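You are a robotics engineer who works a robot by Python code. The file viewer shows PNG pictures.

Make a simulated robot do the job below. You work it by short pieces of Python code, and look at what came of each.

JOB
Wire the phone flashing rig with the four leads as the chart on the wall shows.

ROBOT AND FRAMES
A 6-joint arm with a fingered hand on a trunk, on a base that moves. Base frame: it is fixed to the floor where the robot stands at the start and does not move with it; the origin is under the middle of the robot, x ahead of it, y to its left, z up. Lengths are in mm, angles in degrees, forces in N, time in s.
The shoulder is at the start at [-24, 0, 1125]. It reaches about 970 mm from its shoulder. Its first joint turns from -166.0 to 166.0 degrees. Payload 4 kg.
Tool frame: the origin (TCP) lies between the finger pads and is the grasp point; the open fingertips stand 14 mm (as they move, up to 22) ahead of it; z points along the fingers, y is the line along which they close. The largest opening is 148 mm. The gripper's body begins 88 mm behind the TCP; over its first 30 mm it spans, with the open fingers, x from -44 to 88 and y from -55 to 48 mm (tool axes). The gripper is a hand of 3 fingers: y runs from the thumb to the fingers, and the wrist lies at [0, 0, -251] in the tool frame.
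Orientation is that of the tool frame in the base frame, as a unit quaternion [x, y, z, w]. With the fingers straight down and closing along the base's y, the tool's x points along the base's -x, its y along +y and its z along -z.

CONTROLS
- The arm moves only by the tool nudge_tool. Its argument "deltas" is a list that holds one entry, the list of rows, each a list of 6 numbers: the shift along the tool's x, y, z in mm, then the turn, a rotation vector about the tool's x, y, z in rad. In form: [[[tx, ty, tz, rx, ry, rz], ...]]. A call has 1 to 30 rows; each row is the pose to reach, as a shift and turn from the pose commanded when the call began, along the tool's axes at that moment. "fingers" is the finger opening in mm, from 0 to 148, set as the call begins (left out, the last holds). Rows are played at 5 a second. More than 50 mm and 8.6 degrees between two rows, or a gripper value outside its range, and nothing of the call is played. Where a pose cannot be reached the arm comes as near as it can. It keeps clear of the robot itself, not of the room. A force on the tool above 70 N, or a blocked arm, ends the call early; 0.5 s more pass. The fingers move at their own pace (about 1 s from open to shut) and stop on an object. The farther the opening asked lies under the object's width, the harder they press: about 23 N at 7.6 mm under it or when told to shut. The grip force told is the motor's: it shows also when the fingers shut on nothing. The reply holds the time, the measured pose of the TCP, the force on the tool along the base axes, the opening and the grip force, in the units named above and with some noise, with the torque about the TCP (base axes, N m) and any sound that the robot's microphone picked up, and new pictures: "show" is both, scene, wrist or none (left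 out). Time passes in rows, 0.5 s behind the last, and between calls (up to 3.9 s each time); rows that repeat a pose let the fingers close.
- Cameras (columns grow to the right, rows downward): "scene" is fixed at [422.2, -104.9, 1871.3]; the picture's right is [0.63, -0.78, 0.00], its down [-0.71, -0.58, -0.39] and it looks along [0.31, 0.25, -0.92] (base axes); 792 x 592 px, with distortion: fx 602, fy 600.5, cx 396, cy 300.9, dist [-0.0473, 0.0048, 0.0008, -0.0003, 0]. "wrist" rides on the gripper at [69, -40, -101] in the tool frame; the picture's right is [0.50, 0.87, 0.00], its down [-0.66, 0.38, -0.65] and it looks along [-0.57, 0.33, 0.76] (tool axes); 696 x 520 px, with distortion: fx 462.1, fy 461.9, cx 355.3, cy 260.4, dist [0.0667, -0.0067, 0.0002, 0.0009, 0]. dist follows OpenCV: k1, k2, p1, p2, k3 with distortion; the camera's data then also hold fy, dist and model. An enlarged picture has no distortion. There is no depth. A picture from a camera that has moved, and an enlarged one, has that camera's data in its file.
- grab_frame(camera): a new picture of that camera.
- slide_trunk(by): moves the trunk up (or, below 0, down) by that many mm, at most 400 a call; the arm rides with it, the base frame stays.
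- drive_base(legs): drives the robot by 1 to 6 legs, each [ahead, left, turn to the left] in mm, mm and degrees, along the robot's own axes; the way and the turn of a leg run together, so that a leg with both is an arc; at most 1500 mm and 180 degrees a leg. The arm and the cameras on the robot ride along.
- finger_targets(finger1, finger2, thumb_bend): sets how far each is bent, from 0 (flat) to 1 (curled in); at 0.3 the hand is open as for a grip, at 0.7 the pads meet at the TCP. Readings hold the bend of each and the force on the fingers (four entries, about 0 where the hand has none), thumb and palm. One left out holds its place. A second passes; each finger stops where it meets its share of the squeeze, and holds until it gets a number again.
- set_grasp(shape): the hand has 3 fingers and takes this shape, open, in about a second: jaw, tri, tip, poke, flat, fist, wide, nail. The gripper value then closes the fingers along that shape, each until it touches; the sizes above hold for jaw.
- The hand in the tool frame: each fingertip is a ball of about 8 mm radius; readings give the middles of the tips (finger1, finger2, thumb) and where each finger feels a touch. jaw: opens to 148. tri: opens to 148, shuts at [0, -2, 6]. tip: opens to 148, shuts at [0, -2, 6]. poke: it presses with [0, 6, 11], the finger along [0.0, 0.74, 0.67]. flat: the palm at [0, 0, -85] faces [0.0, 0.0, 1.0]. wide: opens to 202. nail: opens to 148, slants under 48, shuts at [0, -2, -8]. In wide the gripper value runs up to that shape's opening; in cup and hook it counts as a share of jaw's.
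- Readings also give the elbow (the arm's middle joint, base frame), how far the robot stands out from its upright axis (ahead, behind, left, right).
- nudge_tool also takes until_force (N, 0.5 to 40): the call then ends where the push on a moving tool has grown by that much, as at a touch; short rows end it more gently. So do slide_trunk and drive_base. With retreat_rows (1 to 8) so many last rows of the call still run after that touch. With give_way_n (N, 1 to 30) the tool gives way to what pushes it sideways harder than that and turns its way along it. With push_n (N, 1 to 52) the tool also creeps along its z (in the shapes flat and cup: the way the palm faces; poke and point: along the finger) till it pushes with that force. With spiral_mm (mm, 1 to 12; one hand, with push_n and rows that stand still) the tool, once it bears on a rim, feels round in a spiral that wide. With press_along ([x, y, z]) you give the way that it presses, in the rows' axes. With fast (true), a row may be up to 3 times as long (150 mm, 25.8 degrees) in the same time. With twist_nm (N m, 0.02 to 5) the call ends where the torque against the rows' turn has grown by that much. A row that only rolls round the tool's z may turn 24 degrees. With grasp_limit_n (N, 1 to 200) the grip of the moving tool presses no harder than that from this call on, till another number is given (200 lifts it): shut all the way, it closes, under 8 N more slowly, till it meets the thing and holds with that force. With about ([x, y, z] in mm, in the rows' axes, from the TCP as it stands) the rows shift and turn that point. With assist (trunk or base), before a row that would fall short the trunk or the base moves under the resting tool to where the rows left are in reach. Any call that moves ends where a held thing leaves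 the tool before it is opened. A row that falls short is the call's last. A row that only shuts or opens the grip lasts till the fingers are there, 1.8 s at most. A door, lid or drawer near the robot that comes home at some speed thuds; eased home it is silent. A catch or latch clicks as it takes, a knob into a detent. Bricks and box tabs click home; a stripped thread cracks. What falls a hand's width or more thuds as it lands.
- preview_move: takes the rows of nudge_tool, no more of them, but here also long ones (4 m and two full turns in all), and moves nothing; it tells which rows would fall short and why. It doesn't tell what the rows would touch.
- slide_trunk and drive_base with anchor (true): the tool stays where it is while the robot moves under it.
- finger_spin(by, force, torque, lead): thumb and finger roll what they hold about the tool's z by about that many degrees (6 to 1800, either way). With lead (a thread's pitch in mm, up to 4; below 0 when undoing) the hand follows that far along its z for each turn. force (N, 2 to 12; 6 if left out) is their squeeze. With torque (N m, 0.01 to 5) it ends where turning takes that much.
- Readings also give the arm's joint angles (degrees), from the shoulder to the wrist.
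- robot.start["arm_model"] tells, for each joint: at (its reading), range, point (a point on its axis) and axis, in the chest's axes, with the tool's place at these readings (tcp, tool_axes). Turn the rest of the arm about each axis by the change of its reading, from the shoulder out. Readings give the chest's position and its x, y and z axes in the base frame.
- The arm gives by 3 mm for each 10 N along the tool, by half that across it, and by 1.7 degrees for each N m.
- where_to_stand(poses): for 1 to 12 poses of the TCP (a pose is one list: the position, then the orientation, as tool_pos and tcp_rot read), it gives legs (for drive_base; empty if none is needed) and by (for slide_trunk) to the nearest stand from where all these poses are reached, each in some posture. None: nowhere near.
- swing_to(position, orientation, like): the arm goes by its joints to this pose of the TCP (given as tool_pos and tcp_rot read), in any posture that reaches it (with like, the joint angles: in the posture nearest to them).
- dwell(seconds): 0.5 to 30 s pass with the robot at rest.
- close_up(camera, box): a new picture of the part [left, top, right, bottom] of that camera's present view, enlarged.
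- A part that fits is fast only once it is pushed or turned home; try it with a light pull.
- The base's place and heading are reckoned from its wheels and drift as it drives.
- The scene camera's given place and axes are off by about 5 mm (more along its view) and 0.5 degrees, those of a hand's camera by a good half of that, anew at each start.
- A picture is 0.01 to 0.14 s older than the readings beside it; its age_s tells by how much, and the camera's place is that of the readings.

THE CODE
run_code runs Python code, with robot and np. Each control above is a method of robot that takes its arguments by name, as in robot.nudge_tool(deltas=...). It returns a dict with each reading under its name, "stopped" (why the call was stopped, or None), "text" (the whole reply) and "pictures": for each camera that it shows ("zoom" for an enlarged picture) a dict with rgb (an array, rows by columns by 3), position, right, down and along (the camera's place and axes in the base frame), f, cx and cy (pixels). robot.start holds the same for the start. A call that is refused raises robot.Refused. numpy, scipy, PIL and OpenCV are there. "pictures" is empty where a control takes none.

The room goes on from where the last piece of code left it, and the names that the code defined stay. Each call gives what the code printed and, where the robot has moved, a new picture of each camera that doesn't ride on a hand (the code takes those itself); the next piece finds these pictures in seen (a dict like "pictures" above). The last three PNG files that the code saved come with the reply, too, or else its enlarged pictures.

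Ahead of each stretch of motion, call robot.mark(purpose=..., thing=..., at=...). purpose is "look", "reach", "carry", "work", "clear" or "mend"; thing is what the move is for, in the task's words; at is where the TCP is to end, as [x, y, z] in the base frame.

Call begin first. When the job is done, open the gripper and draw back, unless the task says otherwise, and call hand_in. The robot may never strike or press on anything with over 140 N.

Request:
begin()

```text
The code runs in /workdir/runs/start0.
time: 0.0
tool_pos: [269.8, 214.8, 1148.0]
tcp_rot: [-0.001, 1.0, 0.0, -0.001]
ft_force: [0.4, 0.3, -0.8]
wrist_torque: [0.02, 0.0, -0.03]
gripper_width: 148.0
finger_force: 0.1
shape: jaw
bend: [0.3, 0.3, 0.3]
finger forces: [0.0, 0.2, 0.0, 0.1, 0.0, 0.0]
fingertips: [[70.6, 41.8, 5.8], [-70.9, 41.2, 6.0], [-0.2, -82.1, 6.4]]
joint angles: [-40.1, -6.8, 0.0, 114.2, -5.3, 66.9, -48.1]
elbow: [18.7, -4.5, 1496.4]
trunk travel left (down, up): [-275.0, 42.0]
robot x, y, heading: [2.3, 1.8, -0.2]
stands out: [353.0, 278.0, 347.0, 260.0]
chest position: [-53.5, -0.4, 1130.3]
chest axes: [[0.9912, 0.0, -0.1322], [0.0, 1.0, 0.0], [0.1322, 0.0, 0.9912]]
at 0 s; pictures: scene
```

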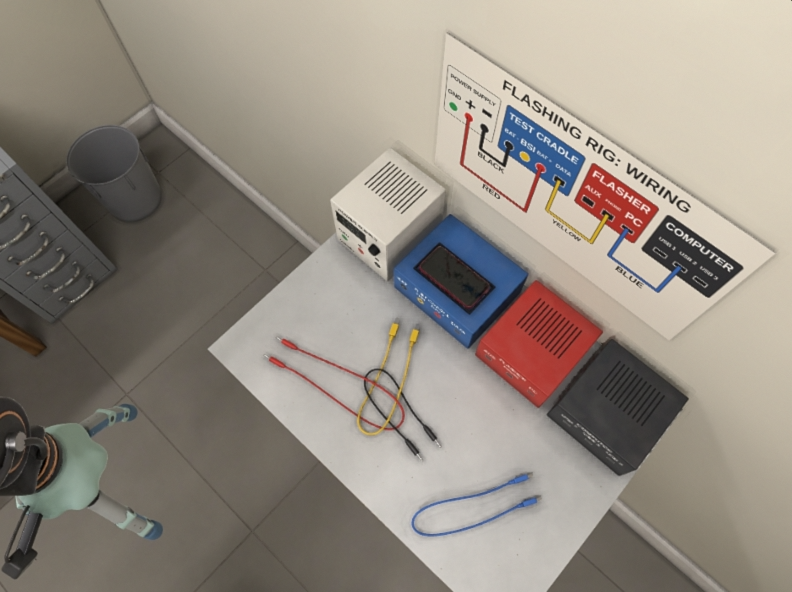

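```python
import numpy as np, cv2, json
from PIL import Image
print({k:v for k,v in robot.start.items() if k not in('pictures','text')})
print({k:{a:b for a,b in v.items() if a!='rgb'} for k,v in robot.start['pictures'].items()})
def save(p,name):
    Image.fromarray(p['rgb']).save(name)
r=robot.close_up(camera='scene',box=[430,20,790,340]); print(r['text']); save(r['pictures']['zoom'],'chart.png')
r=robot.close_up(camera='scene',box=[250,300,470,470]); save(r['pictures']['zoom'],'leads.png')
print({a:b for a,b in r['pictures']['zoom'].items() if a!='rgb'})
r=robot.grab_frame(camera='wrist'); save(r['pictures']['wrist'],'w.png')
print({a:b for a,b in r['pictures']['wrist'].items() if a!='rgb'})
```

```text
{'stopped': None, 'time': 0.0, 'tool_pos': [269.8, 214.8, 1148.0], 'tcp_rot': [-0.001, 1.0, 0.0, -0.001], 'ft_force': [0.4, 0.3, -0.8], 'wrist_torque': [0.02, 0.0, -0.03], 'gripper_width': 148.0, 'finger_force': 0.1, 'shape': 'jaw', 'bend': [0.3, 0.3, 0.3], 'finger forces': [0.0, 0.2, 0.0, 0.1, 0.0, 0.0], 'fingertips': [[70.6, 41.8, 5.8], [-70.9, 41.2, 6.0], [-0.2, -82.1, 6.4]], 'joint angles': [-40.1, -6.8, 0.0, 114.2, -5.3, 66.9, -48.1], 'elbow': [18.7, -4.5, 1496.4], 'trunk travel left (down, up)': [-275.0, 42.0], 'robot x, y, heading': [2.3, 1.8, -0.2], 'stands out': [353.0, 278.0, 347.0, 260.0], 'chest position': [-53.5, -0.4, 1130.3], 'chest axes': [[0.9912, 0.0, -0.1322], [0.0, 1.0, 0.0], [0.1322, 0.0, 0.9912]], 'arm_model': {'at': [-40.08, -6.82, 0.0, 114.17, -5.32, 66.9, -48.07], 'range': [[-164.0, 164.0], [-84.0, 118.0], [0.0, 0.0], [2.0, 147.0], [-164.0, 164.0], [-115.0, 115.0], [-172.0, 172.0]], 'point': [[30.0, 0.0, -167.5], [30.0, 0.0, 0.0], [19.8, -8.6, 111.5], [24.9, -4.3, 376.3], [114.3, 70.9, 379.6], [286.0, 215.4, 309.5], [295.2, 215.4, 240.1]], 'axis':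 [[0.0, 0.0, -1.0], [-0.6438, 0.7652, 0.0], [0.0, 0.0, 0.0], [-0.6438, 0.7652, 0.0], [0.7303, 0.6145, -0.2982], [-0.6622, 0.7441, -0.0885], [0.1324, -0.0001, -0.9912]], 'slides': [False, False, False, False, False, False, False], 'tcp': [319.2, 215.3, 61.0], 'tool_axes': [[-0.9912, 0.0001, -0.1324], [0.0001, 1.0, -0.0001], [0.1324, -0.0001, -0.9912]]}}
{'scene': {'position': array([ 422.2, -104.9, 1871.3]), 'right': array([ 0.6304, -0.7762,  0.    ]), 'down': array([-0.7133, -0.5793, -0.3946]), 'along': array([ 0.3063,  0.2487, -0.9189]), 'f': 602.0, 'cx': 396.0, 'cy': 300.9, 'fy': 600.5, 'dist': array([-0.0473,  0.0048,  0.0008, -0.0003,  0.    ]), 'model': 'radial', 'age_s': 0.044}, 'wrist': {'position': array([ 200.4,  175.4, 1249.2]), 'right': array([-4.998e-01,  8.661e-01,  6.000e-04]), 'down': array([0.6559, 0.3781, 0.6533]), 'along': array([ 0.5656,  0.327 , -0.757 ]), 'f': 462.1, 'cx': 355.3, 'cy': 260.4, 'fy': 461.9, 'dist': array([ 0.0667, -0.0067,  0.0002,  0.0009,  0.    ]), 'model': 'radial', 'age_s': 0.026}}
1.78 times; it has an f, cx and cy of its own
{'position': array([ 422.2, -104.9, 1871.3]), 'right': array([ 0.6304, -0.7762,  0.    ]), 'down': array([-0.7133, -0.5793, -0.3946]), 'along': array([ 0.3063,  0.2487, -0.9189]), 'f': 2064.2, 'cx': 520.2, 'cy': 3.1, 'age_s': 0.044}
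{'position': array([ 200.4,  175.4, 1249.2]), 'right': array([-4.998e-01,  8.661e-01,  6.000e-04]), 'down': array([0.6559, 0.3781, 0.6533]), 'along': array([ 0.5656,  0.327 , -0.757 ]), 'f': 462.1, 'cx': 355.3, 'cy': 260.4, 'fy': 461.9, 'dist': array([ 0.0667, -0.0067,  0.0002,  0.0009,  0.    ]), 'model': 'radial', 'age_s': 0.026}
at 0 s; pictures: chart.png, leads.png, w.png
```

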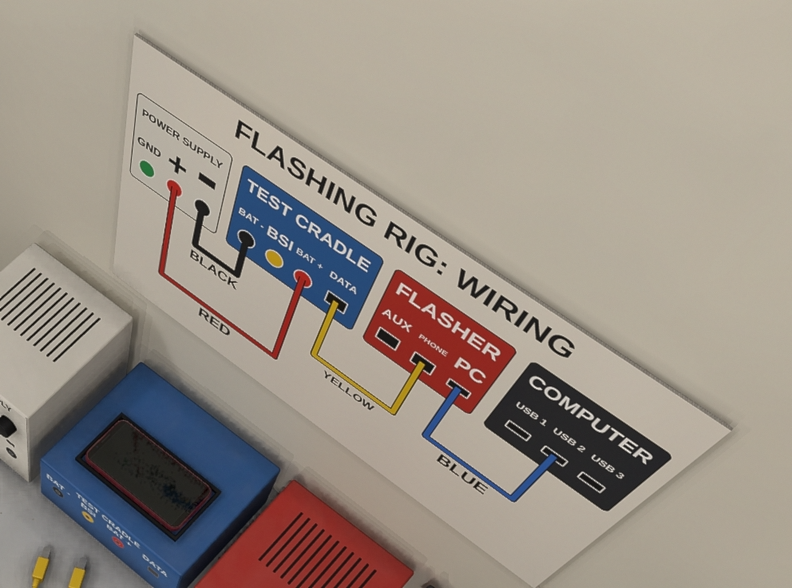

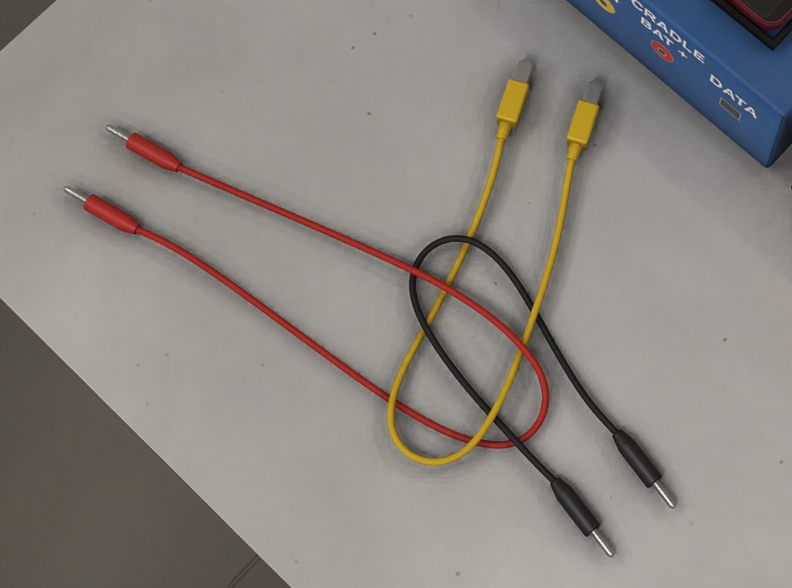

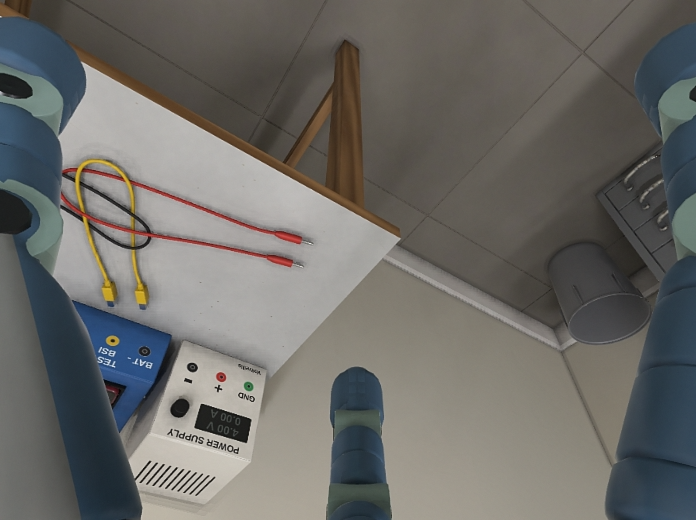

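```python
Z={}
def zoom(cam,box,name):
    r=robot.close_up(camera=cam,box=box); p=r['pictures']['zoom']; save(p,name+'.png'); Z[name]=p; return p
zoom('scene',[345,355,445,445],'cross')
zoom('scene',[470,330,640,480],'fronts2')
zoom('scene',[325,200,485,350],'fronts1')
```

```text
at 0 s; pictures: cross.png, fronts2.png, fronts1.png
```

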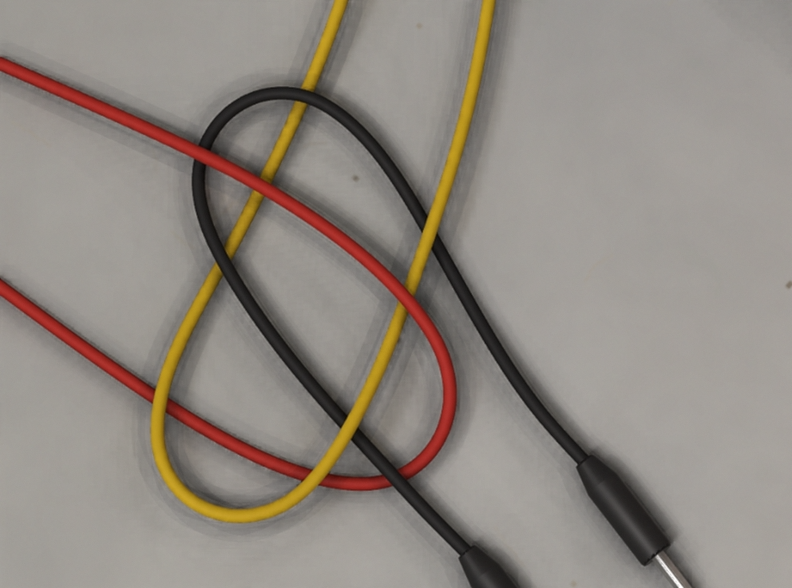

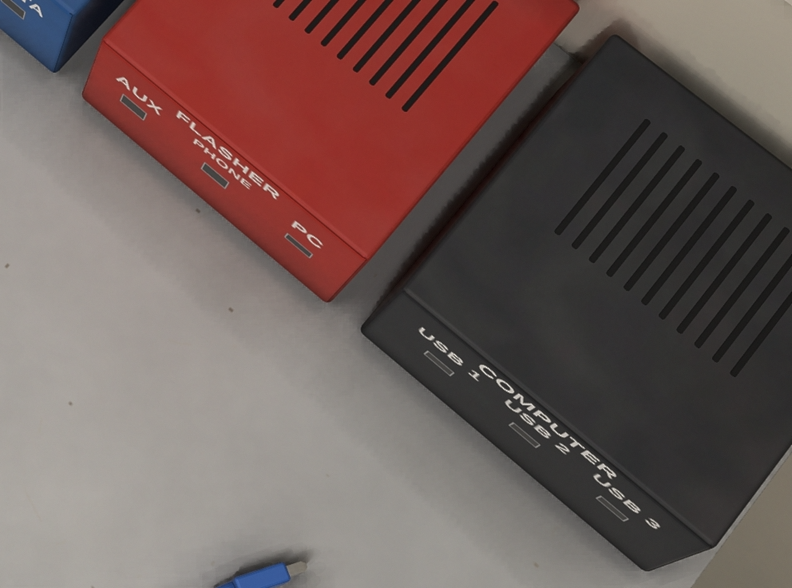

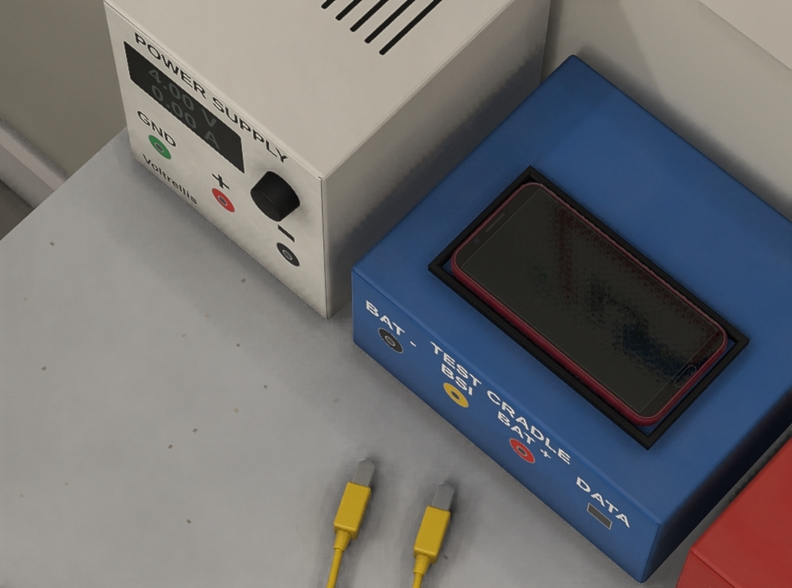

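```python
zoom('wrist',[170,330,280,430],'w_psu')
zoom('wrist',[70,270,180,370],'w_yel')
zoom('wrist',[250,210,330,290],'w_red')
```

```text
at 0 s; pictures: w_psu.png, w_yel.png, w_red.png
```

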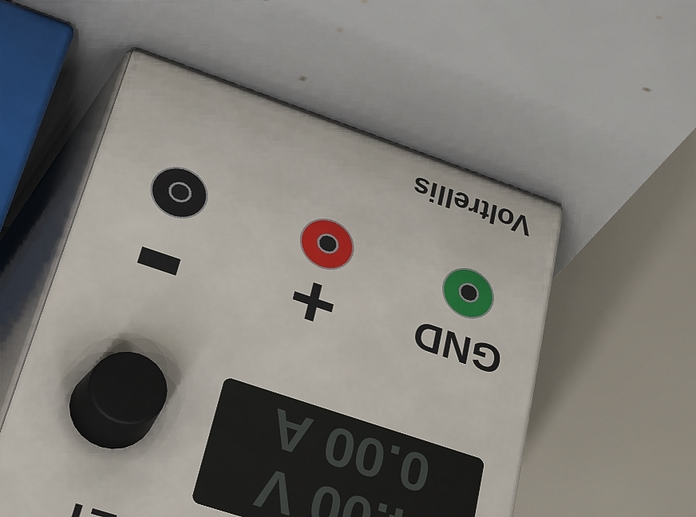

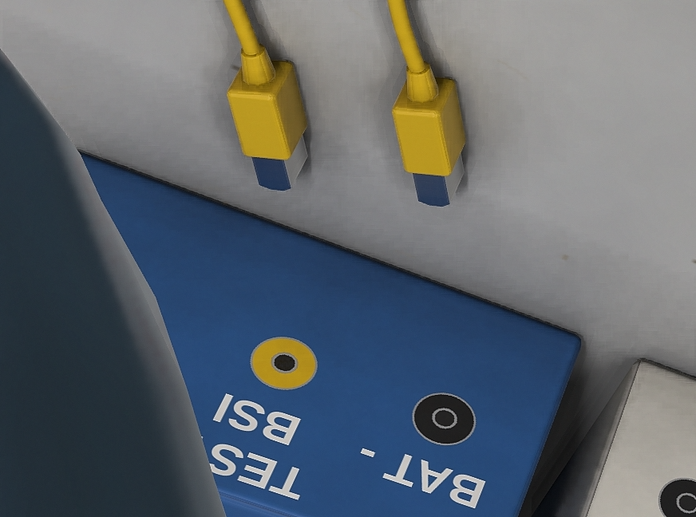

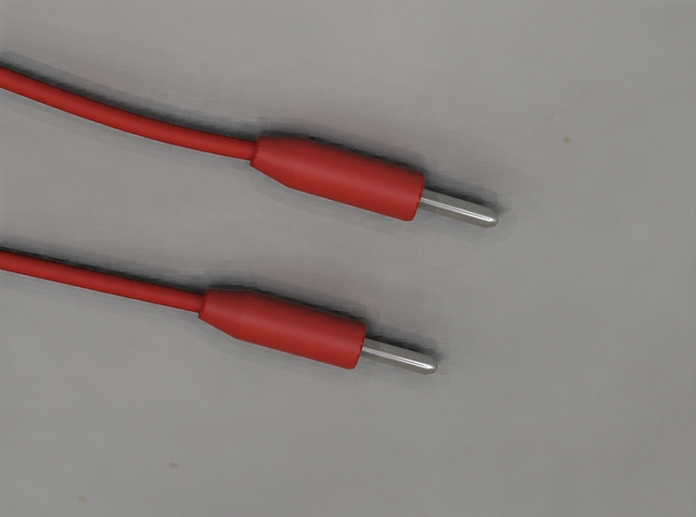

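```python
zoom('scene',[250,320,330,380],'s_red')
zoom('scene',[370,300,450,360],'s_yel')
zoom('scene',[480,460,560,520],'s_blue')
```

```text
at 0 s; pictures: s_red.png, s_yel.png, s_blue.png
```

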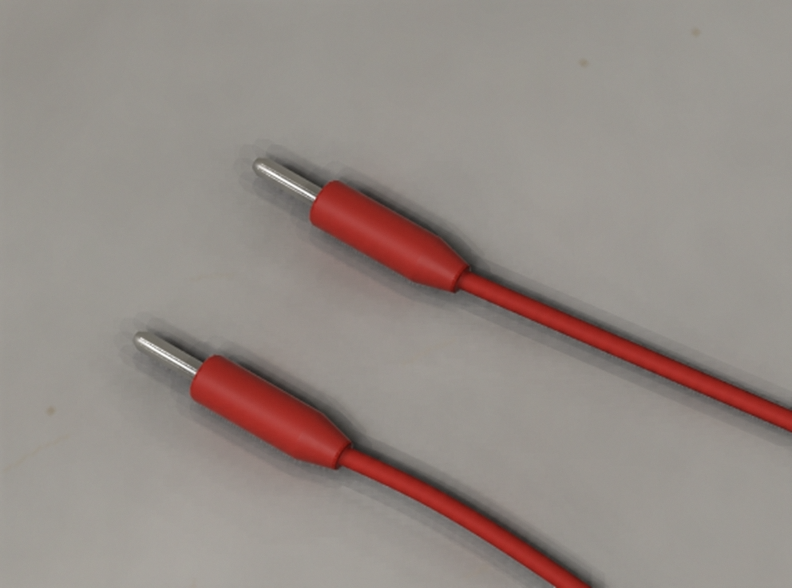

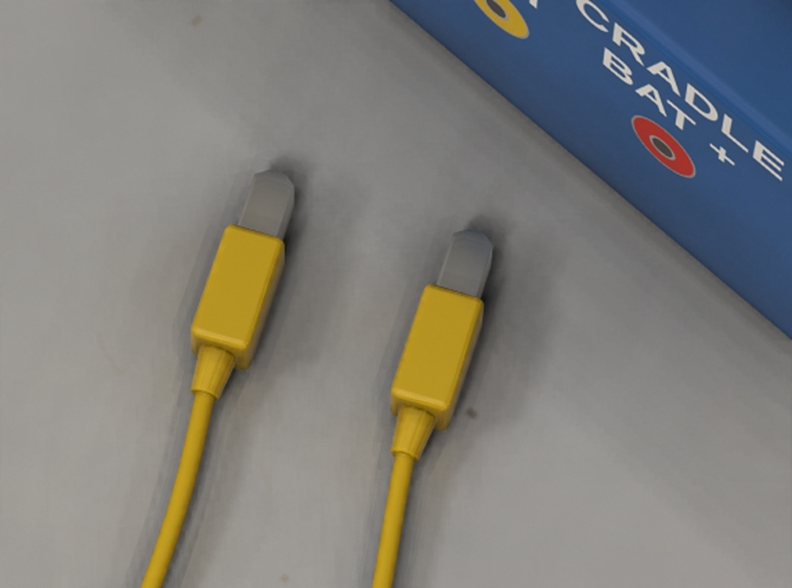

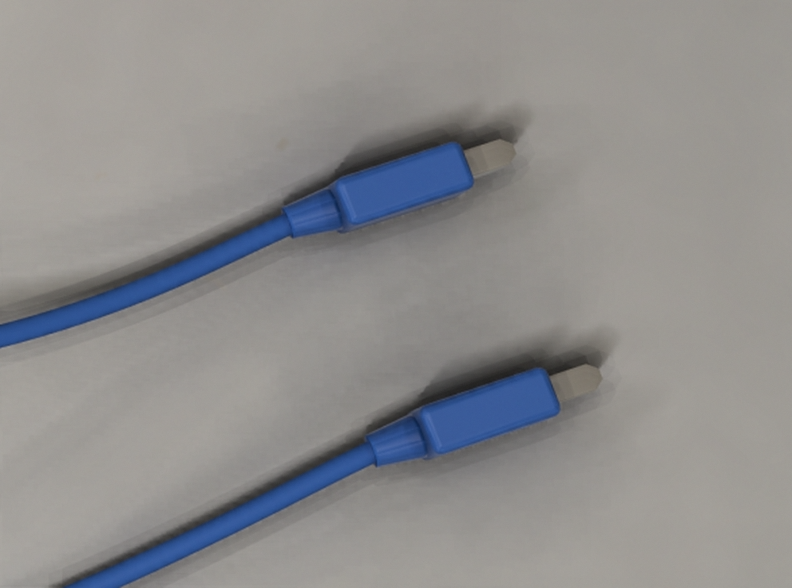

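```python
def ray(p,u,v):
    f=p['f']; fy=p.get('fy',f)
    if 'dist' in p and p['dist'] is not None:
        K=np.array([[f,0,p['cx']],[0,fy,p['cy']],[0,0,1.]])
        x,y=cv2.undistortPoints(np.array([[[u,v]]],float),K,np.array(p['dist'],float))[0,0]
    else: x,y=(u-p['cx'])/f,(v-p['cy'])/fy
    d=np.array(p['along'])+x*np.array(p['right'])+y*np.array(p['down'])
    return np.array(p['position'],float),d/np.linalg.norm(d)
def proj(p,X):
    X=np.array(X,float)-p['position']; z=X@p['along']; x=X@p['right']/z; y=X@p['down']/z
    f=p['f']; fy=p.get('fy',f)
    if 'dist' in p:
        k1,k2,p1,p2,k3=p['dist']; r2=x*x+y*y; g=1+k1*r2+k2*r2*r2+k3*r2**3
        x,y=x*g+2*p1*x*y+p2*(r2+2*x*x), y*g+p1*(r2+2*y*y)+2*p2*x*y
    return np.array([f*x+p['cx'],fy*y+p['cy']])
def tri(*obs):
    A=np.zeros((3,3));b=np.zeros(3);R=[]
    for p,u,v in obs:
        o,d=ray(p,u,v);M=np.eye(3)-np.outer(d,d);A+=M;b+=M@o;R.append((o,d))
    X=np.linalg.solve(A,b)
    return X.round(1),[round(float(np.linalg.norm(np.cross(X-o,d))),1) for o,d in R]
def onz(p,u,v,z):
    o,d=ray(p,u,v); return o+d*(z-o[2])/d[2]
def onplane(p,u,v,P,n):
    o,d=ray(p,u,v); return o+d*((np.array(P)-o)@n)/(d@n)
S0=robot.start['pictures']['scene']; W0=robot.start['pictures']['wrist']
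print('red far tip',tri((Z['s_red'],255,163),(Z['w_red'],437,366)))
print('red near tip',tri((Z['s_red'],135,337),(Z['w_red'],498,218)))
print('red far tail',tri((Z['s_red'],463,279),(Z['w_red'],202,304)))
print('red near tail',tri((Z['s_red'],345,456),(Z['w_red'],253,152)))
print('speck',tri((Z['s_red'],51,411),(Z['w_red'],567,140)),tri((Z['s_red'],583,63),(Z['w_red'],173,465)),tri((Z['s_red'],695,32),(Z['w_red'],82,498)))
print('table corner',tri((S0,208,348),(W0,400,238)))
print('GND',tri((Z['fronts1'],160,147),(Z['w_psu'],468,293)))
print('+',tri((Z['fronts1'],223,200),(Z['w_psu'],327,244)))
print('-',tri((Z['fronts1'],288,254),(Z['w_psu'],179,192)))
print('BAT-',tri((Z['fronts1'],390,341),(Z['w_yel'],444,418)))
print('BSI',tri((Z['fronts1'],456,395),(Z['w_yel'],284,363)))
print('psu corner',tri((Z['fronts1'],329,318),(Z['w_psu'],133,48)))
print('yel1 front top',tri((Z['s_yel'],254,231),(Z['w_yel'],425,175)))
print('yel2 front top',tri((Z['s_yel'],453,292),(Z['w_yel'],267,158)))
```

```text
red far tip (array([578.5, 316.3, 799.8]), [0.7, 0.7])
red near tip (array([538.3, 309.8, 799.6]), [0.8, 0.8])
red far tail (array([586.5, 268.8, 800.1]), [0.8, 0.8])
red near tail (array([546.4, 262.2, 800.4]), [1.0, 1.0])
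speck (array([518. , 313.8, 795.2]), [1.0, 1.0]) (array([634.8, 282.2, 795.3]), [0.5, 0.5]) (array([653.5, 269.5, 795.2]), [0.4, 0.4])
table corner (array([481.7, 402.6, 792.2]), [0.2, 0.2])
GND (array([808.8, 338.9, 837.4]), [0.2, 0.2])
+ (array([805.7, 294.7, 837.7]), [0.1, 0.1])
- (array([803.1, 250.5, 837.5]), [0.1, 0.1])
BAT- (array([798. , 182.1, 838. ]), [0.3, 0.3])
BSI (array([795.8, 139.8, 837.9]), [0.4, 0.4])
psu corner (array([803.9, 225.8, 795.4]), [0.1, 0.1])
yel1 front top (array([739.1, 153.7, 810.2]), [0.1, 0.1])
yel2 front top (array([753.8, 116.4, 809.5]), [0.4, 0.4])
at 0 s; pictures: none, as the robot has not moved
```

```python
np.set_printoptions(precision=1,suppress=True)
f1,f2=Z['fronts1'],Z['fronts2']
for n,p,u,v in [('BAT+',f1,522,451),('DATA',f1,599,517),('AUX',f2,133,108),('PHONE',f2,215,176),('PC',f2,299,246),('USB1',f2,439,363),('USB2',f2,524,435),('USB3',f2,612,508)]:
    print(n,onz(p,u,v,838))
for n,p,u,v in [('cradle bl',f1,355,345),('cradle br',f1,641,583),('fl bl',f2,83,97),('fl br',f2,329,302),('comp bl',f2,361,329),('comp br',f2,648,571),('psu bl',f1,136,163)]:
    print(n,onz(p,u,v,795))
zoom('scene',[400,415,460,470],'s_black')
sb=Z['s_blue']
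for pts in [[(515,151),(468,164),(342,206),(287,221)],[(602,376),(554,390),(425,433),(371,451)]]:
    print([onz(sb,u,v,802) for u,v in pts])
print('blue top width',np.linalg.norm(onz(sb,458,143,808)-onz(sb,473,186,808)))
sy=Z['s_yel']
for pts in [[(273,175),(254,231),(218,340),(202,394)],[(473,234),(453,292),(417,401),(405,455)]]:
    print([onz(sy,u,v,809) for u,v in pts])
print('yel top width',np.linalg.norm(onz(sy,229,226,809)-onz(sy,281,239,809)))
def length(p,pts,z=798):
    P=np.array([onz(p,u,v,z) for u,v in pts]); return np.linalg.norm(np.diff(P,axis=0),axis=1).sum(),P
Z['leads']=robot.close_up(camera='scene',box=[250,300,470,470])['pictures']['zoom']
L=Z['leads']
red=[(180,168),(300,220),(415,270),(480,308),(525,350),(546,395),(535,432),(500,445),(450,433),(390,400),(290,325),(200,262),(138,230)]
yel=[(502,138),(488,195),(465,250),(428,325),(398,380),(391,420),(405,452),(435,463),(470,448),(500,405),(535,320),(560,230),(572,160)]
blk=[(617,432),(575,380),(535,310),(500,260),(462,238),(428,250),(412,285),(430,335),(490,412),(555,482)]
for n,c in [('red',red),('yel',yel),('blk',blk)]:
    l,P=length(L,c); print(n,l); print(P[:,:2].round(0).tolist())
print(length(S0,[(507,484),(480,493),(440,502),(420,511),(413,523),(421,533),(440,534),(480,523),(519,506)]))
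print('table',[onz(S0,u,v,795) for u,v in [(208,348),(450,591),(546,591),(640,470),(335,237)]])
```

```text
BAT+ [792.6  97.3 838. ]
DATA [789.  49. 838.]
AUX [784.4 -24.4 838. ]
PHONE [781.5 -72.7 838. ]
PC [ 778.5 -121.1  838. ]
USB1 [ 773.6 -199.3  838. ]
USB2 [ 770.3 -245.6  838. ]
USB3 [ 767.6 -291.9  838. ]
cradle bl [800.7 206.  795. ]
cradle br [789.8  19.4 795. ]
fl bl [788.7   1.1 795. ]
fl br [ 779.9 -147.7  795. ]
comp bl [ 778.7 -166.4  795. ]
comp br [ 768.2 -326.5  795. ]
psu bl [809.5 360.3 795. ]
[array([ 672.2, -206. ,  802. ]), array([ 665. , -200.7,  802. ]), array([ 644.7, -187.3,  802. ]), array([ 636.4, -181.1,  802. ])]
[array([ 649.8, -239.6,  802. ]), array([ 642.5, -234.3,  802. ]), array([ 622.1, -220.7,  802. ]), array([ 613.6, -215. ,  802. ])]
blue top width 7.697953858211387
[array([750.8, 158.3, 809. ]), array([739.4, 153.8, 809. ]), array([717.7, 145.1, 809. ]), array([707.2, 140.5, 809. ])]
[array([765.7, 120.6, 809. ]), array([753.8, 116.1, 809. ]), array([732.1, 107.7, 809. ]), array([722.1, 102.7, 809. ])]
yel top width 10.417195936538807
red 510.93026224038897
[[586.0, 268.0], [606.0, 198.0], [624.0, 131.0], [629.0, 91.0], [627.0, 58.0], [615.0, 34.0], [597.0, 27.0], [580.0, 37.0], [568.0, 61.0], [562.0, 96.0], [559.0, 163.0], [554.0, 224.0], [546.0, 262.0]]
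yel 389.2988660804697
[[711.0, 142.0], [681.0, 128.0], [649.0, 117.0], [605.0, 106.0], [572.0, 100.0], [554.0, 89.0], [546.0, 72.0], [552.0, 57.0], [569.0, 48.0], [596.0, 50.0], [643.0, 64.0], [690.0, 85.0], [725.0, 105.0]]
blk 305.6527163399891
[[623.0, -6.0], [631.0, 28.0], [647.0, 67.0], [657.0, 99.0], [653.0, 123.0], [636.0, 133.0], [616.0, 127.0], [601.0, 102.0], [590.0, 52.0], [583.0, 3.0]]
(np.float64(376.00827160676795), array([[ 633.3, -180.1,  798. ],
       [ 592. , -152.6,  798. ],
       [ 537.1, -108.2,  798. ],
       [ 504.2,  -90.8,  798. ],
       [ 481.5,  -93.7,  798. ],
       [ 477.5, -114. ,  798. ],
       [ 496.3, -139.7,  798. ],
       [ 552.5, -181.5,  798. ],
       [ 616.4, -217.1,  798. ]]))
table [array([481.6, 401.1, 795. ]), array([ 437.1, -206.1,  795. ]), array([ 535. , -328.3,  795. ]), array([ 799.8, -349.6,  795. ]), array([813. , 372.8, 795. ])]
at 0 s; pictures: s_black.png
```

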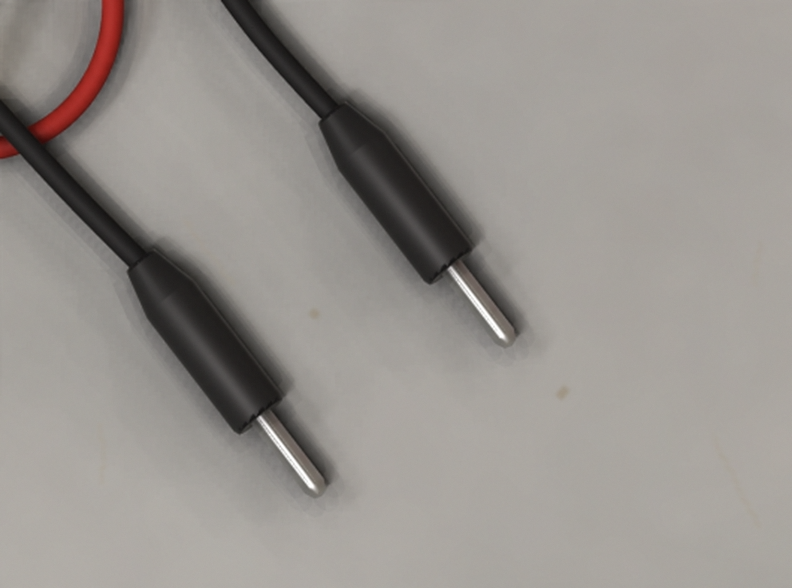

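```python
def zoomat(cam,X,half,name,p0=None):
    p0=p0 or robot.grab_frame(camera=cam)['pictures'][cam]
    u,v=proj(p0,X); h,w=p0['rgb'].shape[:2]
    a=half*w/h
    box=[int(max(0,min(w-2*a,u-a))),int(max(0,min(h-2*half,v-half)))]
    box+= [int(box[0]+2*a),int(box[1]+2*half)]
    return zoom(cam,box,name)
zoomat('scene',[789,49,838],15,'s_data',S0)
zoomat('scene',[780,-97,838],22,'s_pc',S0)
zoomat('scene',[770,-245,838],15,'s_usb2',S0)
for k in ['s_data','s_pc','s_usb2']: print(Z[k]['f'])
```

```text
9059.9
7968.5
9059.9
at 0 s; pictures: s_data.png, s_pc.png, s_usb2.png
```

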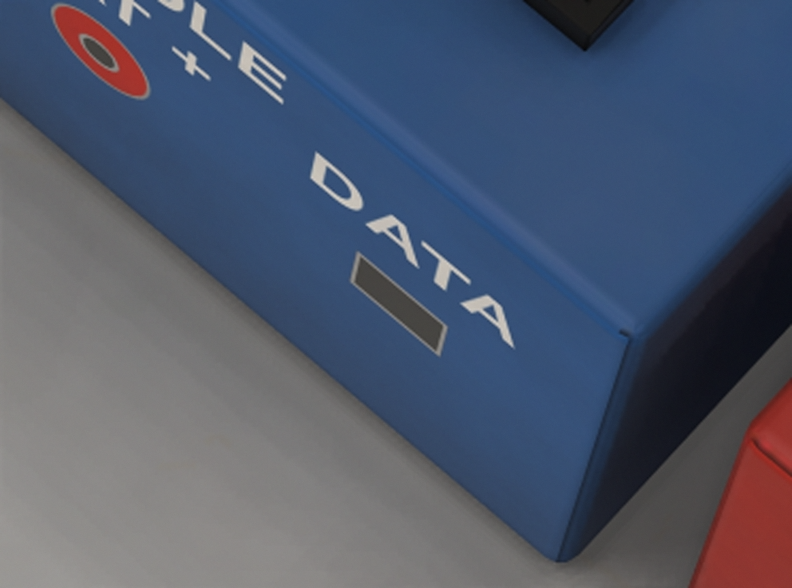

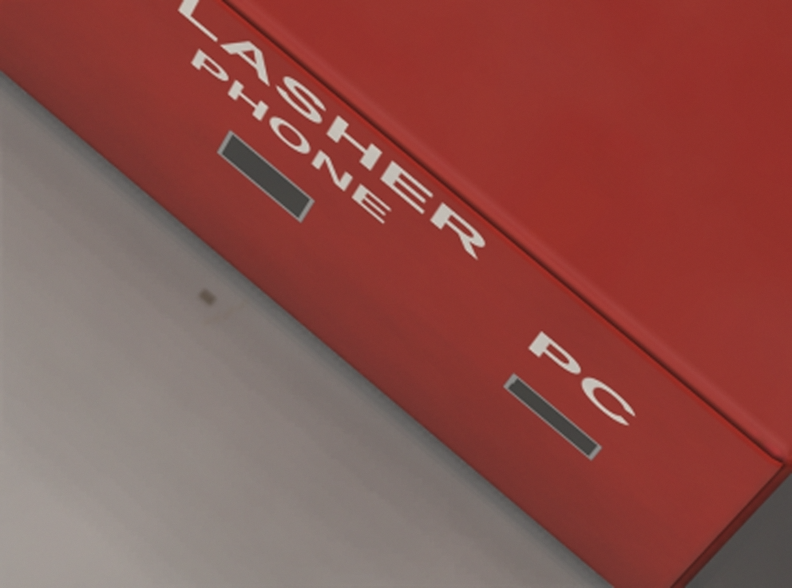

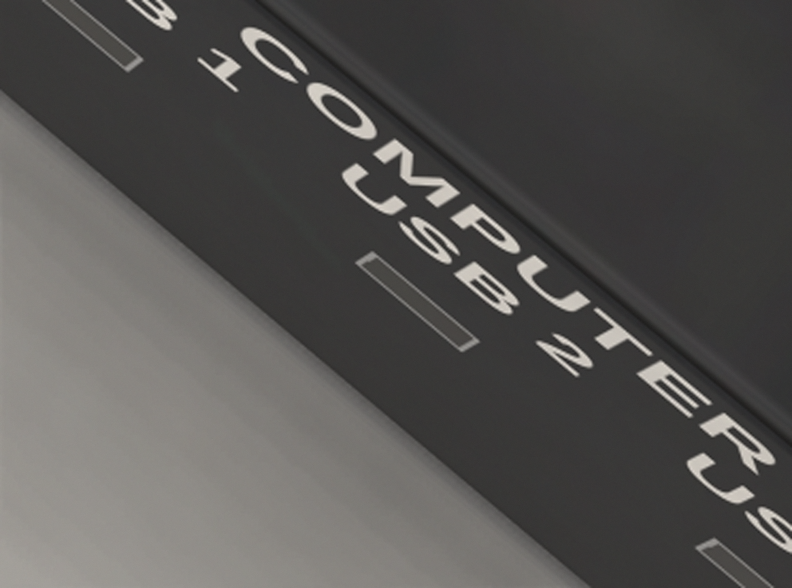

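```python
th=np.radians(-3.74); N=np.array([np.cos(th),np.sin(th),0]); T=np.array([-np.sin(th),np.cos(th),0]); UP=np.array([0,0,1.])
def rect(p,pts,P):
    Q=np.array([onplane(p,u,v,P,N) for u,v in pts]); c=Q.mean(0)
    print(c,[( round((q-c)@T,1),round((q-c)[2],1)) for q in Q])
rect(Z['s_data'],[(358,252),(447,325),(441,356),(350,282)],[789,49,838])
rect(Z['s_pc'],[(231,130),(314,201),(303,222),(218,152)],[781.5,-72.7,838])
rect(Z['s_pc'],[(514,374),(602,447),(594,460),(504,387)],[778.5,-121.1,838])
rect(Z['s_usb2'],[(373,252),(479,341),(462,352),(355,263)],[770.3,-245.6,838])
# yellow plug corners
wy=Z['w_yel']; sy=Z['s_yel']
print(tri((sy,230,226),(wy,447,177)),tri((sy,281,240),(wy,401,172)),tri((sy,192,330),(wy,442,112)),tri((sy,243,349),(wy,393,108)))
zoomat('wrist',[737,135,803],27,'w_yel2',W0)
zoomat('scene',[645,-210,803],24,'s_blue2',S0)
```

```text
[789.   49.  839.6] [(np.float64(7.1), np.float64(5.0)), (np.float64(-7.0), np.float64(5.4)), (np.float64(-7.3), np.float64(-4.8)), (np.float64(7.2), np.float64(-5.5))]
[781.5 -72.6 838.7] [(np.float64(7.2), np.float64(5.2)), (np.float64(-7.0), np.float64(4.7)), (np.float64(-7.3), np.float64(-4.7)), (np.float64(7.2), np.float64(-5.2))]
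[ 778.5 -120.9  838.3] [(np.float64(7.4), np.float64(3.1)), (np.float64(-7.2), np.float64(3.3)), (np.float64(-7.5), np.float64(-2.8)), (np.float64(7.3), np.float64(-3.6))]
[ 770.3 -245.6  838.5] [(np.float64(7.3), np.float64(3.4)), (np.float64(-7.2), np.float64(3.4)), (np.float64(-7.4), np.float64(-3.3)), (np.float64(7.3), np.float64(-3.5))]
(array([737.3, 158.5, 809.8]), [0.6, 0.6]) (array([740.8, 148.2, 810.6]), [0.0, 0.0]) (array([716.9, 151.3, 807.1]), [0.6, 0.6]) (array([719.4, 140.5, 809.2]), [0.4, 0.4])
at 0 s; pictures: w_yel2.png, s_blue2.png
```

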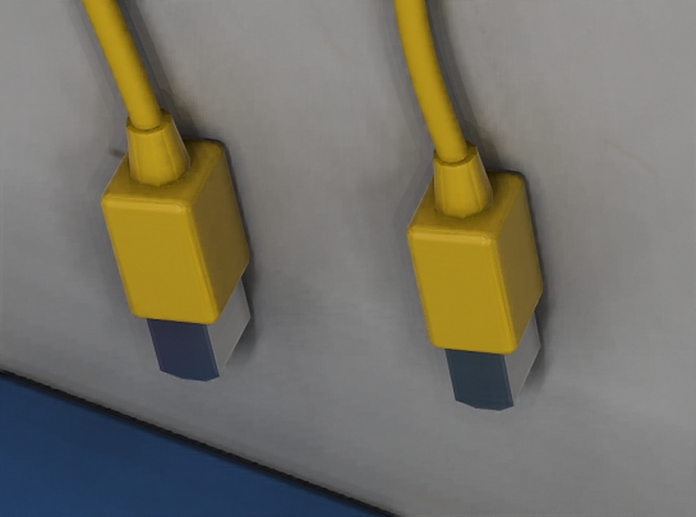

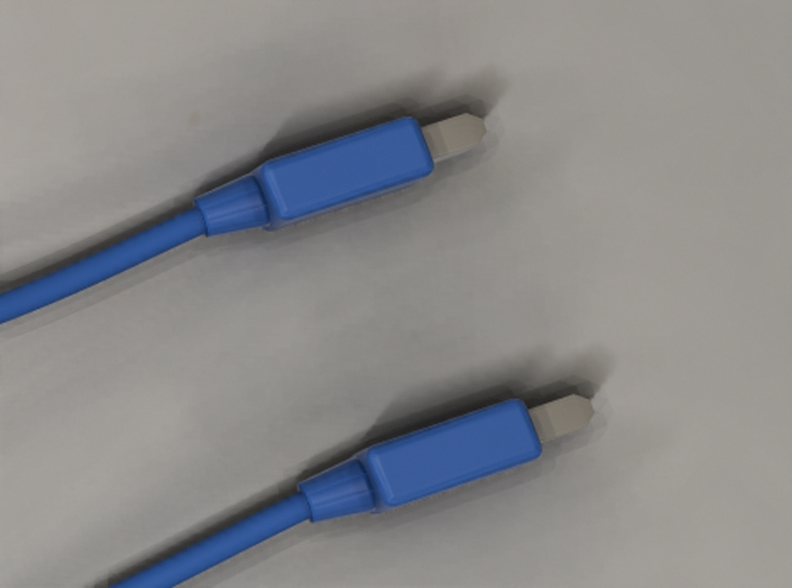

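```python
zoom('scene',[0,385,200,590],'s_hand')
zoom('scene',[90,490,180,555],'s_thumb')
zoom('wrist',[290,350,430,520],'w_thumb')
f1,f2=Z['fronts1'],Z['fronts2']
print('cradle top',onplane(f1,656,522,[789,49,838],N),onplane(f1,353,270,[798,182,838],N))
print('psu top',onplane(f1,321,178,[803.1,250.5,838],N))
print('fl top',onplane(f2,366,258,[778.5,-121,838],N),'comp top',onplane(f2,403,290,[770.3,-245.6,838],N))
print('knob',tri((f1,269,196),(Z['w_psu'],128,387)))
print('cradle back',onz(f1,573,55,875))
```

```text
cradle top [787.2  21.1 883. ] [799.6 206.1 881.7]
psu top [801.5 225.9 946.2]
fl top [ 776.9 -145.9  883. ] comp top [ 775.5 -166.1  882. ]
knob (array([796.5, 253.3, 902.6]), [0.9, 0.9])
cradle back [961.9 198.6 875. ]
at 0 s; pictures: s_hand.png, s_thumb.png, w_thumb.png
```

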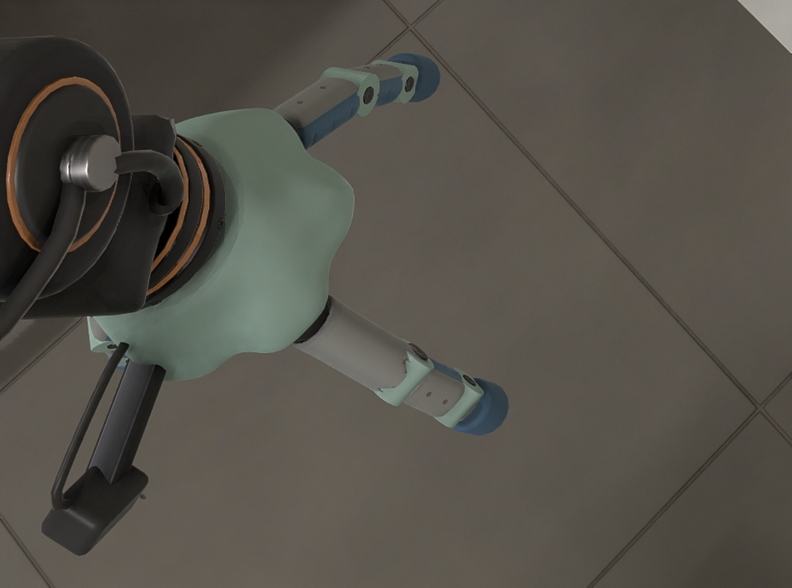

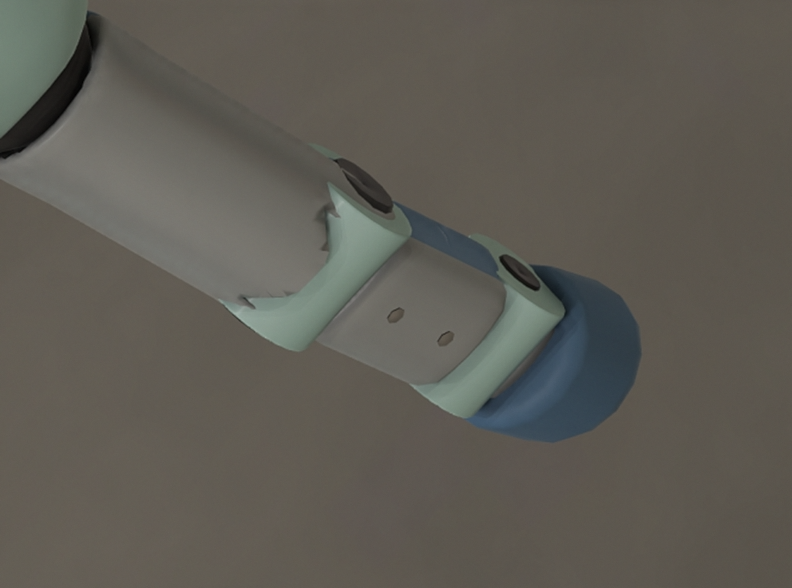

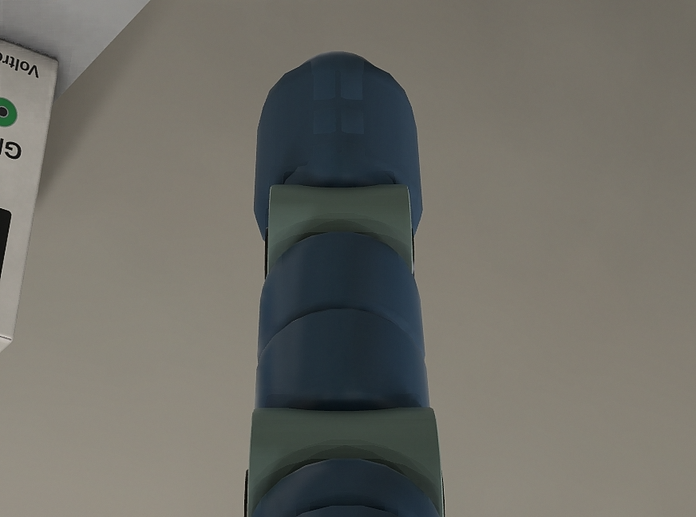

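```python
from scipy.spatial.transform import Rotation as Rot, Slerp
from scipy.optimize import least_squares
AM=robot.start['arm_model']; st=dict(robot.start)
IDX=[0,1,3,4,5,6]
def fk(q,s=None,pts=False):
    s=s or st
    R=np.eye(3);t=np.zeros(3);P=[]
    for k,i in enumerate(IDX):
        a=np.array(AM['axis'][i]);a/=np.linalg.norm(a);p=np.array(AM['point'][i])
        P.append(R@p+t)
        Ri=Rot.from_rotvec(a*np.radians(q[k]-AM['at'][i])).as_matrix()
        t=R@(p-Ri@p)+t; R=R@Ri
    C=np.array(s['chest axes']).T; c=np.array(s['chest position'])
    pos=C@(R@np.array(AM['tcp'])+t)+c; Rt=C@R@np.array(AM['tool_axes']).T
    return (pos,Rt,[C@p+c for p in P]) if pts else (pos,Rt)
LO=np.array([AM['range'][i][0] for i in IDX]);HI=np.array([AM['range'][i][1] for i in IDX])
def qnow(s=None): return np.array((s or st)['joint angles'])[IDX]
def ik(p,R,q0,s=None):
    def f(q):
        a,B=fk(q,s); return np.r_[a-p,300*Rot.from_matrix(B@R.T).as_rotvec(),1e-3*(q-q0)]
    r=least_squares(f,np.clip(q0,LO+.1,HI-.1),bounds=(LO,HI)); return r.x,np.linalg.norm(r.fun[:6])
def iks(p,R,s=None):
    out=[]
    for j5 in(-120,-40,40,120):
      for j6 in(-50,50):
        for j7 in (-120,0,120):
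          q,e=ik(p,R,np.array([-np.degrees(np.arctan2(p[1],p[0])),30,80,j5,j6,j7.__float__()]),s)
          if e<1 and not any(np.abs(q-o).max()<3 for o in out): out.append(q)
    return out
print(fk(qnow()))
def Rx(a): return Rot.from_euler('x',a,degrees=True).as_matrix()
def Ry(a): return Rot.from_euler('y',a,degrees=True).as_matrix()
def Rz(a): return Rot.from_euler('z',a,degrees=True).as_matrix()
def pencil(al):
    a=np.radians(al); z=np.array([np.sin(a),0,-np.cos(a)]); y=-np.array([np.cos(a),0,np.sin(a)]); return np.c_[np.cross(y,z),y,z]
print(pencil(50))
for n,p,R in [('blue pick',[632,-227,808],Rz(-34)@pencil(50)),('yel pick',[735,110,808],Rz(21)@pencil(50)),('blk pick',[620,-20,808],Rz(-100)@pencil(50)),('red pick',[584,283,808],Rz(100)@pencil(50)),
   ('usb2',[752,-245,840],Rz(-4)@Rx(-80)@pencil(50)),('pc',[760,-121,840],Rz(-4)@Rx(-80)@pencil(50)),('data',[770,49,840],Rz(-4)@Rx(-80)@pencil(50)),('bat+',[770,97,842],Rz(-4)@pencil(50)),('psu+',[783,295,842],Rz(-4)@pencil(50))]:
    print(n,R[:,0],R[:,2],[q.round(0).tolist() for q in iks(np.array(p,float),R)])
```

```text
(array([ 270.7,  215. , 1148.3]), array([[-1., -0., -0.],
       [-0.,  1., -0.],
       [ 0., -0., -1.]]))
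[[ 0.  -0.6  0.8]
 [-1.  -0.   0. ]
 [ 0.  -0.8 -0.6]]
blue pick [-0.6 -0.8  0. ] [ 0.6 -0.4 -0.6] [[13.0, 54.0, 97.0, -149.0, 29.0, -13.0], [13.0, 53.0, 97.0, 31.0, -29.0, 167.0]]
yel pick [ 0.4 -0.9  0. ] [ 0.7  0.3 -0.6] [[-4.0, 59.0, 80.0, -40.0, -20.0, -153.0], [-4.0, 59.0, 80.0, 140.0, 20.0, 27.0]]
blk pick [-1.   0.2  0. ] [-0.1 -0.8 -0.6] [[-14.0, 81.0, 30.0, -46.0, 89.0, -53.0], [-14.0, 81.0, 30.0, 134.0, -89.0, 127.0]]
red pick [1.  0.2 0. ] [-0.1  0.8 -0.6] [[-8.0, 68.0, 58.0, -123.0, -64.0, -127.0], [-8.0, 68.0, 58.0, 57.0, 64.0, 53.0]]
usb2 [-0.  -0.2  1. ] [ 0.7 -0.7 -0.1] [[7.0, 75.0, 63.0, -135.0, 57.0, -105.0], [7.0, 75.0, 63.0, 45.0, -57.0, 75.0]]
pc [-0.  -0.2  1. ] [ 0.7 -0.7 -0.1] [[-5.0, 76.0, 61.0, -123.0, 62.0, -112.0], [-5.0, 76.0, 61.0, 57.0, -62.0, 68.0]]
data [-0.  -0.2  1. ] [ 0.7 -0.7 -0.1] [[-19.0, 85.0, 41.0, -106.0, 67.0, -128.0], [-19.0, 85.0, 41.0, 74.0, -67.0, 52.0]]
bat+ [-0.1 -1.   0. ] [ 0.8 -0.1 -0.6] [[-10.0, 59.0, 73.0, -126.0, 15.0, -45.0], [-10.0, 59.0, 73.0, 54.0, -15.0, 135.0]]
psu+ [-0.1 -1.   0. ] [ 0.8 -0.1 -0.6] [[-26.0, 73.0, 42.0, -68.0, 27.0, -97.0], [-26.0, 73.0, 42.0, 112.0, -27.0, 83.0]]
at 0 s; pictures: none, as the robot has not moved
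```

```python
LOG=[]
def upd(r,show=True):
    global st
    st={k:v for k,v in r.items() if k!='pictures'}; LOG.append(st)
    if show:
        print('t',r['time'],'pos',r['tool_pos'],'F',r['ft_force'],'M',r['wrist_torque'],'stopped',r['stopped'])
        print('  q',r['joint angles'],'bend',r['bend'],'tips',r['fingertips'],'ff',r['finger forces'],'w',r['gripper_width'])
        known={'stopped','time','tool_pos','tcp_rot','ft_force','wrist_torque','gripper_width','finger_force','shape','bend','finger forces','fingertips','joint angles','elbow','trunk travel left (down, up)','robot x, y, heading','stands out','chest position','chest axes','pictures','text'}
        ex={k:v for k,v in r.items() if k not in known}
        if ex: print('  ',ex)
    return r
def pose(s=None):
    s=s or st; return np.array(s['tool_pos'],float),Rot.from_quat(s['tcp_rot']).as_matrix()
robot.mark(purpose='reach',thing='blue lead, first plug',at=[628,-224,806])
r=upd(robot.finger_targets(finger1=0.55,finger2=0.55,thumb_bend=1.0)); print(r['text'])
save(robot.grab_frame(camera='wrist')['pictures']['wrist'],'w.png')
zoom('scene',[0,385,200,590],'s_hand')
```

```text
t 1.3 pos [269.8, 214.9, 1148.0] F [0.4, -0.1, 0.5] M [0.04, 0.0, 0.01] stopped None
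  q [-40.1, -6.8, 0.0, 114.2, -5.3, 66.9, -48.1] bend [0.49, 0.49, 0.71] tips [[39.4, 21.7, 10.3], [-39.2, 21.4, 10.1], [-1.0, 2.0, -4.7]] ff [0.0, 0.0, 0.1, 0.1, 0.0, 0.0] w 30.8
   {'mean force': [0.02, -0.17, 0.22]}
time: 1.3
tool_pos: [269.8, 214.9, 1148.0]
tcp_rot: [-0.001, 1.0, 0.0, -0.001]
ft_force: [0.4, -0.1, 0.5]
mean force: [0.02, -0.17, 0.22]
wrist_torque: [0.04, 0.0, 0.01]
gripper_width: 30.8
finger_force: 0.2
shape: fingers
bend: [0.49, 0.49, 0.71]
finger forces: [0.0, 0.0, 0.1, 0.1, 0.0, 0.0]
fingertips: [[39.4, 21.7, 10.3], [-39.2, 21.4, 10.1], [-1.0, 2.0, -4.7]]
joint angles: [-40.1, -6.8, 0.0, 114.2, -5.3, 66.9, -48.1]
elbow: [18.7, -4.5, 1496.4]
trunk travel left (down, up): [-275.0, 42.0]
robot x, y, heading: [2.3, 1.8, -0.2]
stands out: [338.0, 278.0, 347.0, 260.0]
chest position: [-53.5, -0.4, 1130.3]
chest axes: [[0.9912, 0.0, -0.1322], [0.0, 1.0, 0.0], [0.1322, 0.0, 0.9912]]
at 1 s; pictures: scene, w.png, s_hand.png
```

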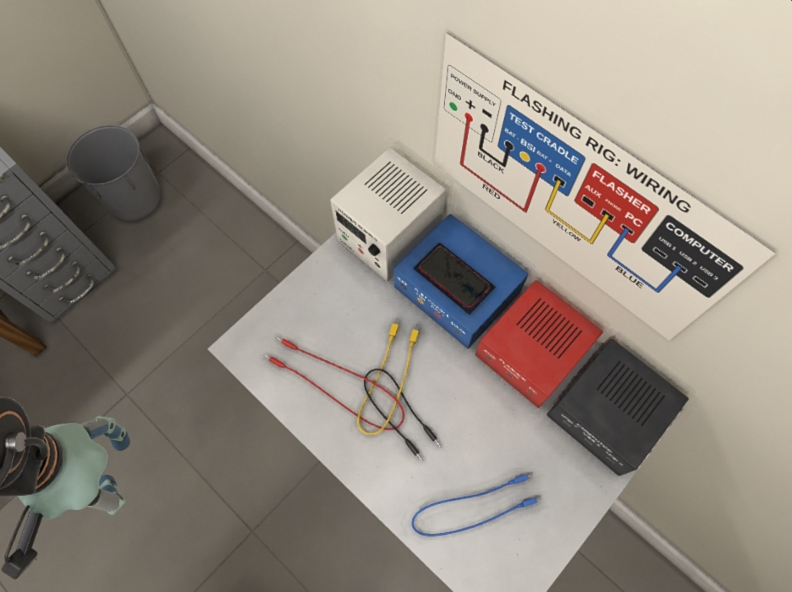

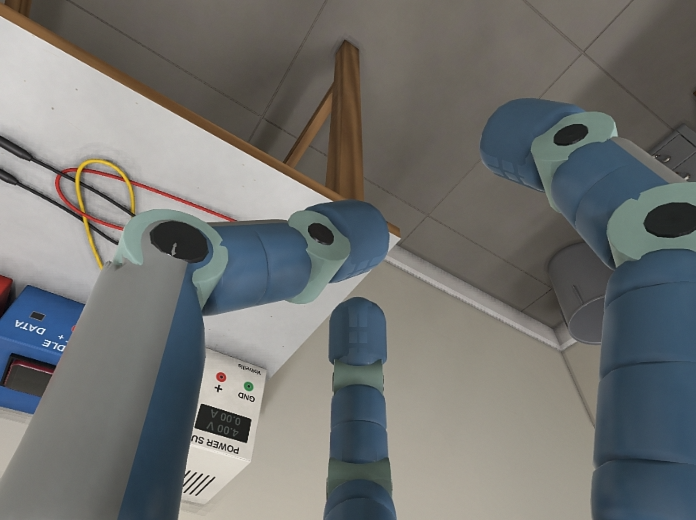

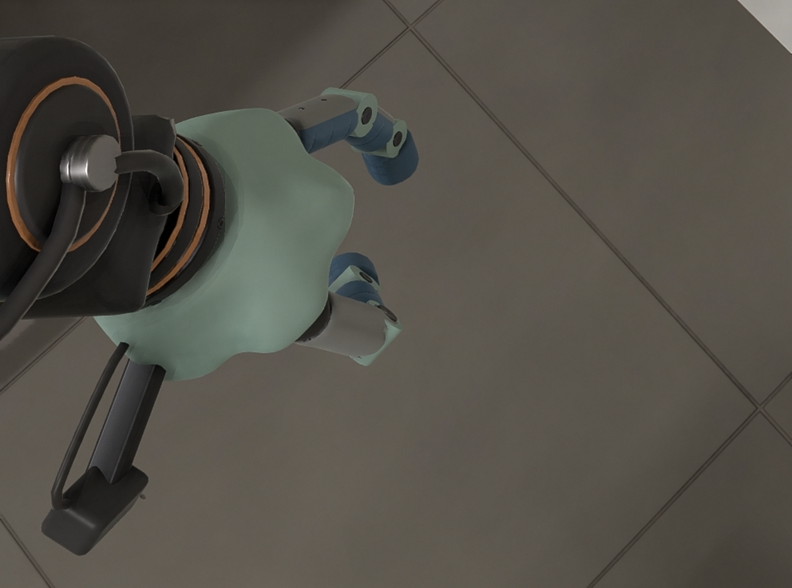

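```python
r=robot.grab_frame(camera='wrist'); print(r.keys()); print(r['text']); save(r['pictures']['wrist'],'w.png')
r=upd(robot.dwell(seconds=0.5))
Wf=robot.grab_frame(camera='wrist')['pictures']['wrist']
p,R=pose()
print([proj(Wf,p+R@np.array(t)) for t in r['fingertips']])
zoom('scene',[0,385,200,590],'s_hand')
```

```text
dict_keys(['stopped', 'text', 'taken', 'pictures'])
taken
t 1.8 pos [269.8, 214.8, 1148.0] F [-0.5, -0.4, -0.9] M [0.01, 0.0, 0.0] stopped None
  q [-40.1, -6.8, 0.0, 114.2, -5.3, 66.9, -48.1] bend [0.54, 0.54, 1.0] tips [[31.4, 18.2, 7.4], [-32.0, 17.7, 6.5], [0.5, 27.1, -31.9]] ff [0.0, 0.0, 0.0, 0.0, 0.1, 0.0] w 36.3
   {'mean force': [0.27, 0.23, 0.51]}
[array([472.4, 168.3]), array([351.7, 312.3]), array([450.2, 363.4])]
at 2 s; pictures: scene, w.png, s_hand.png
```

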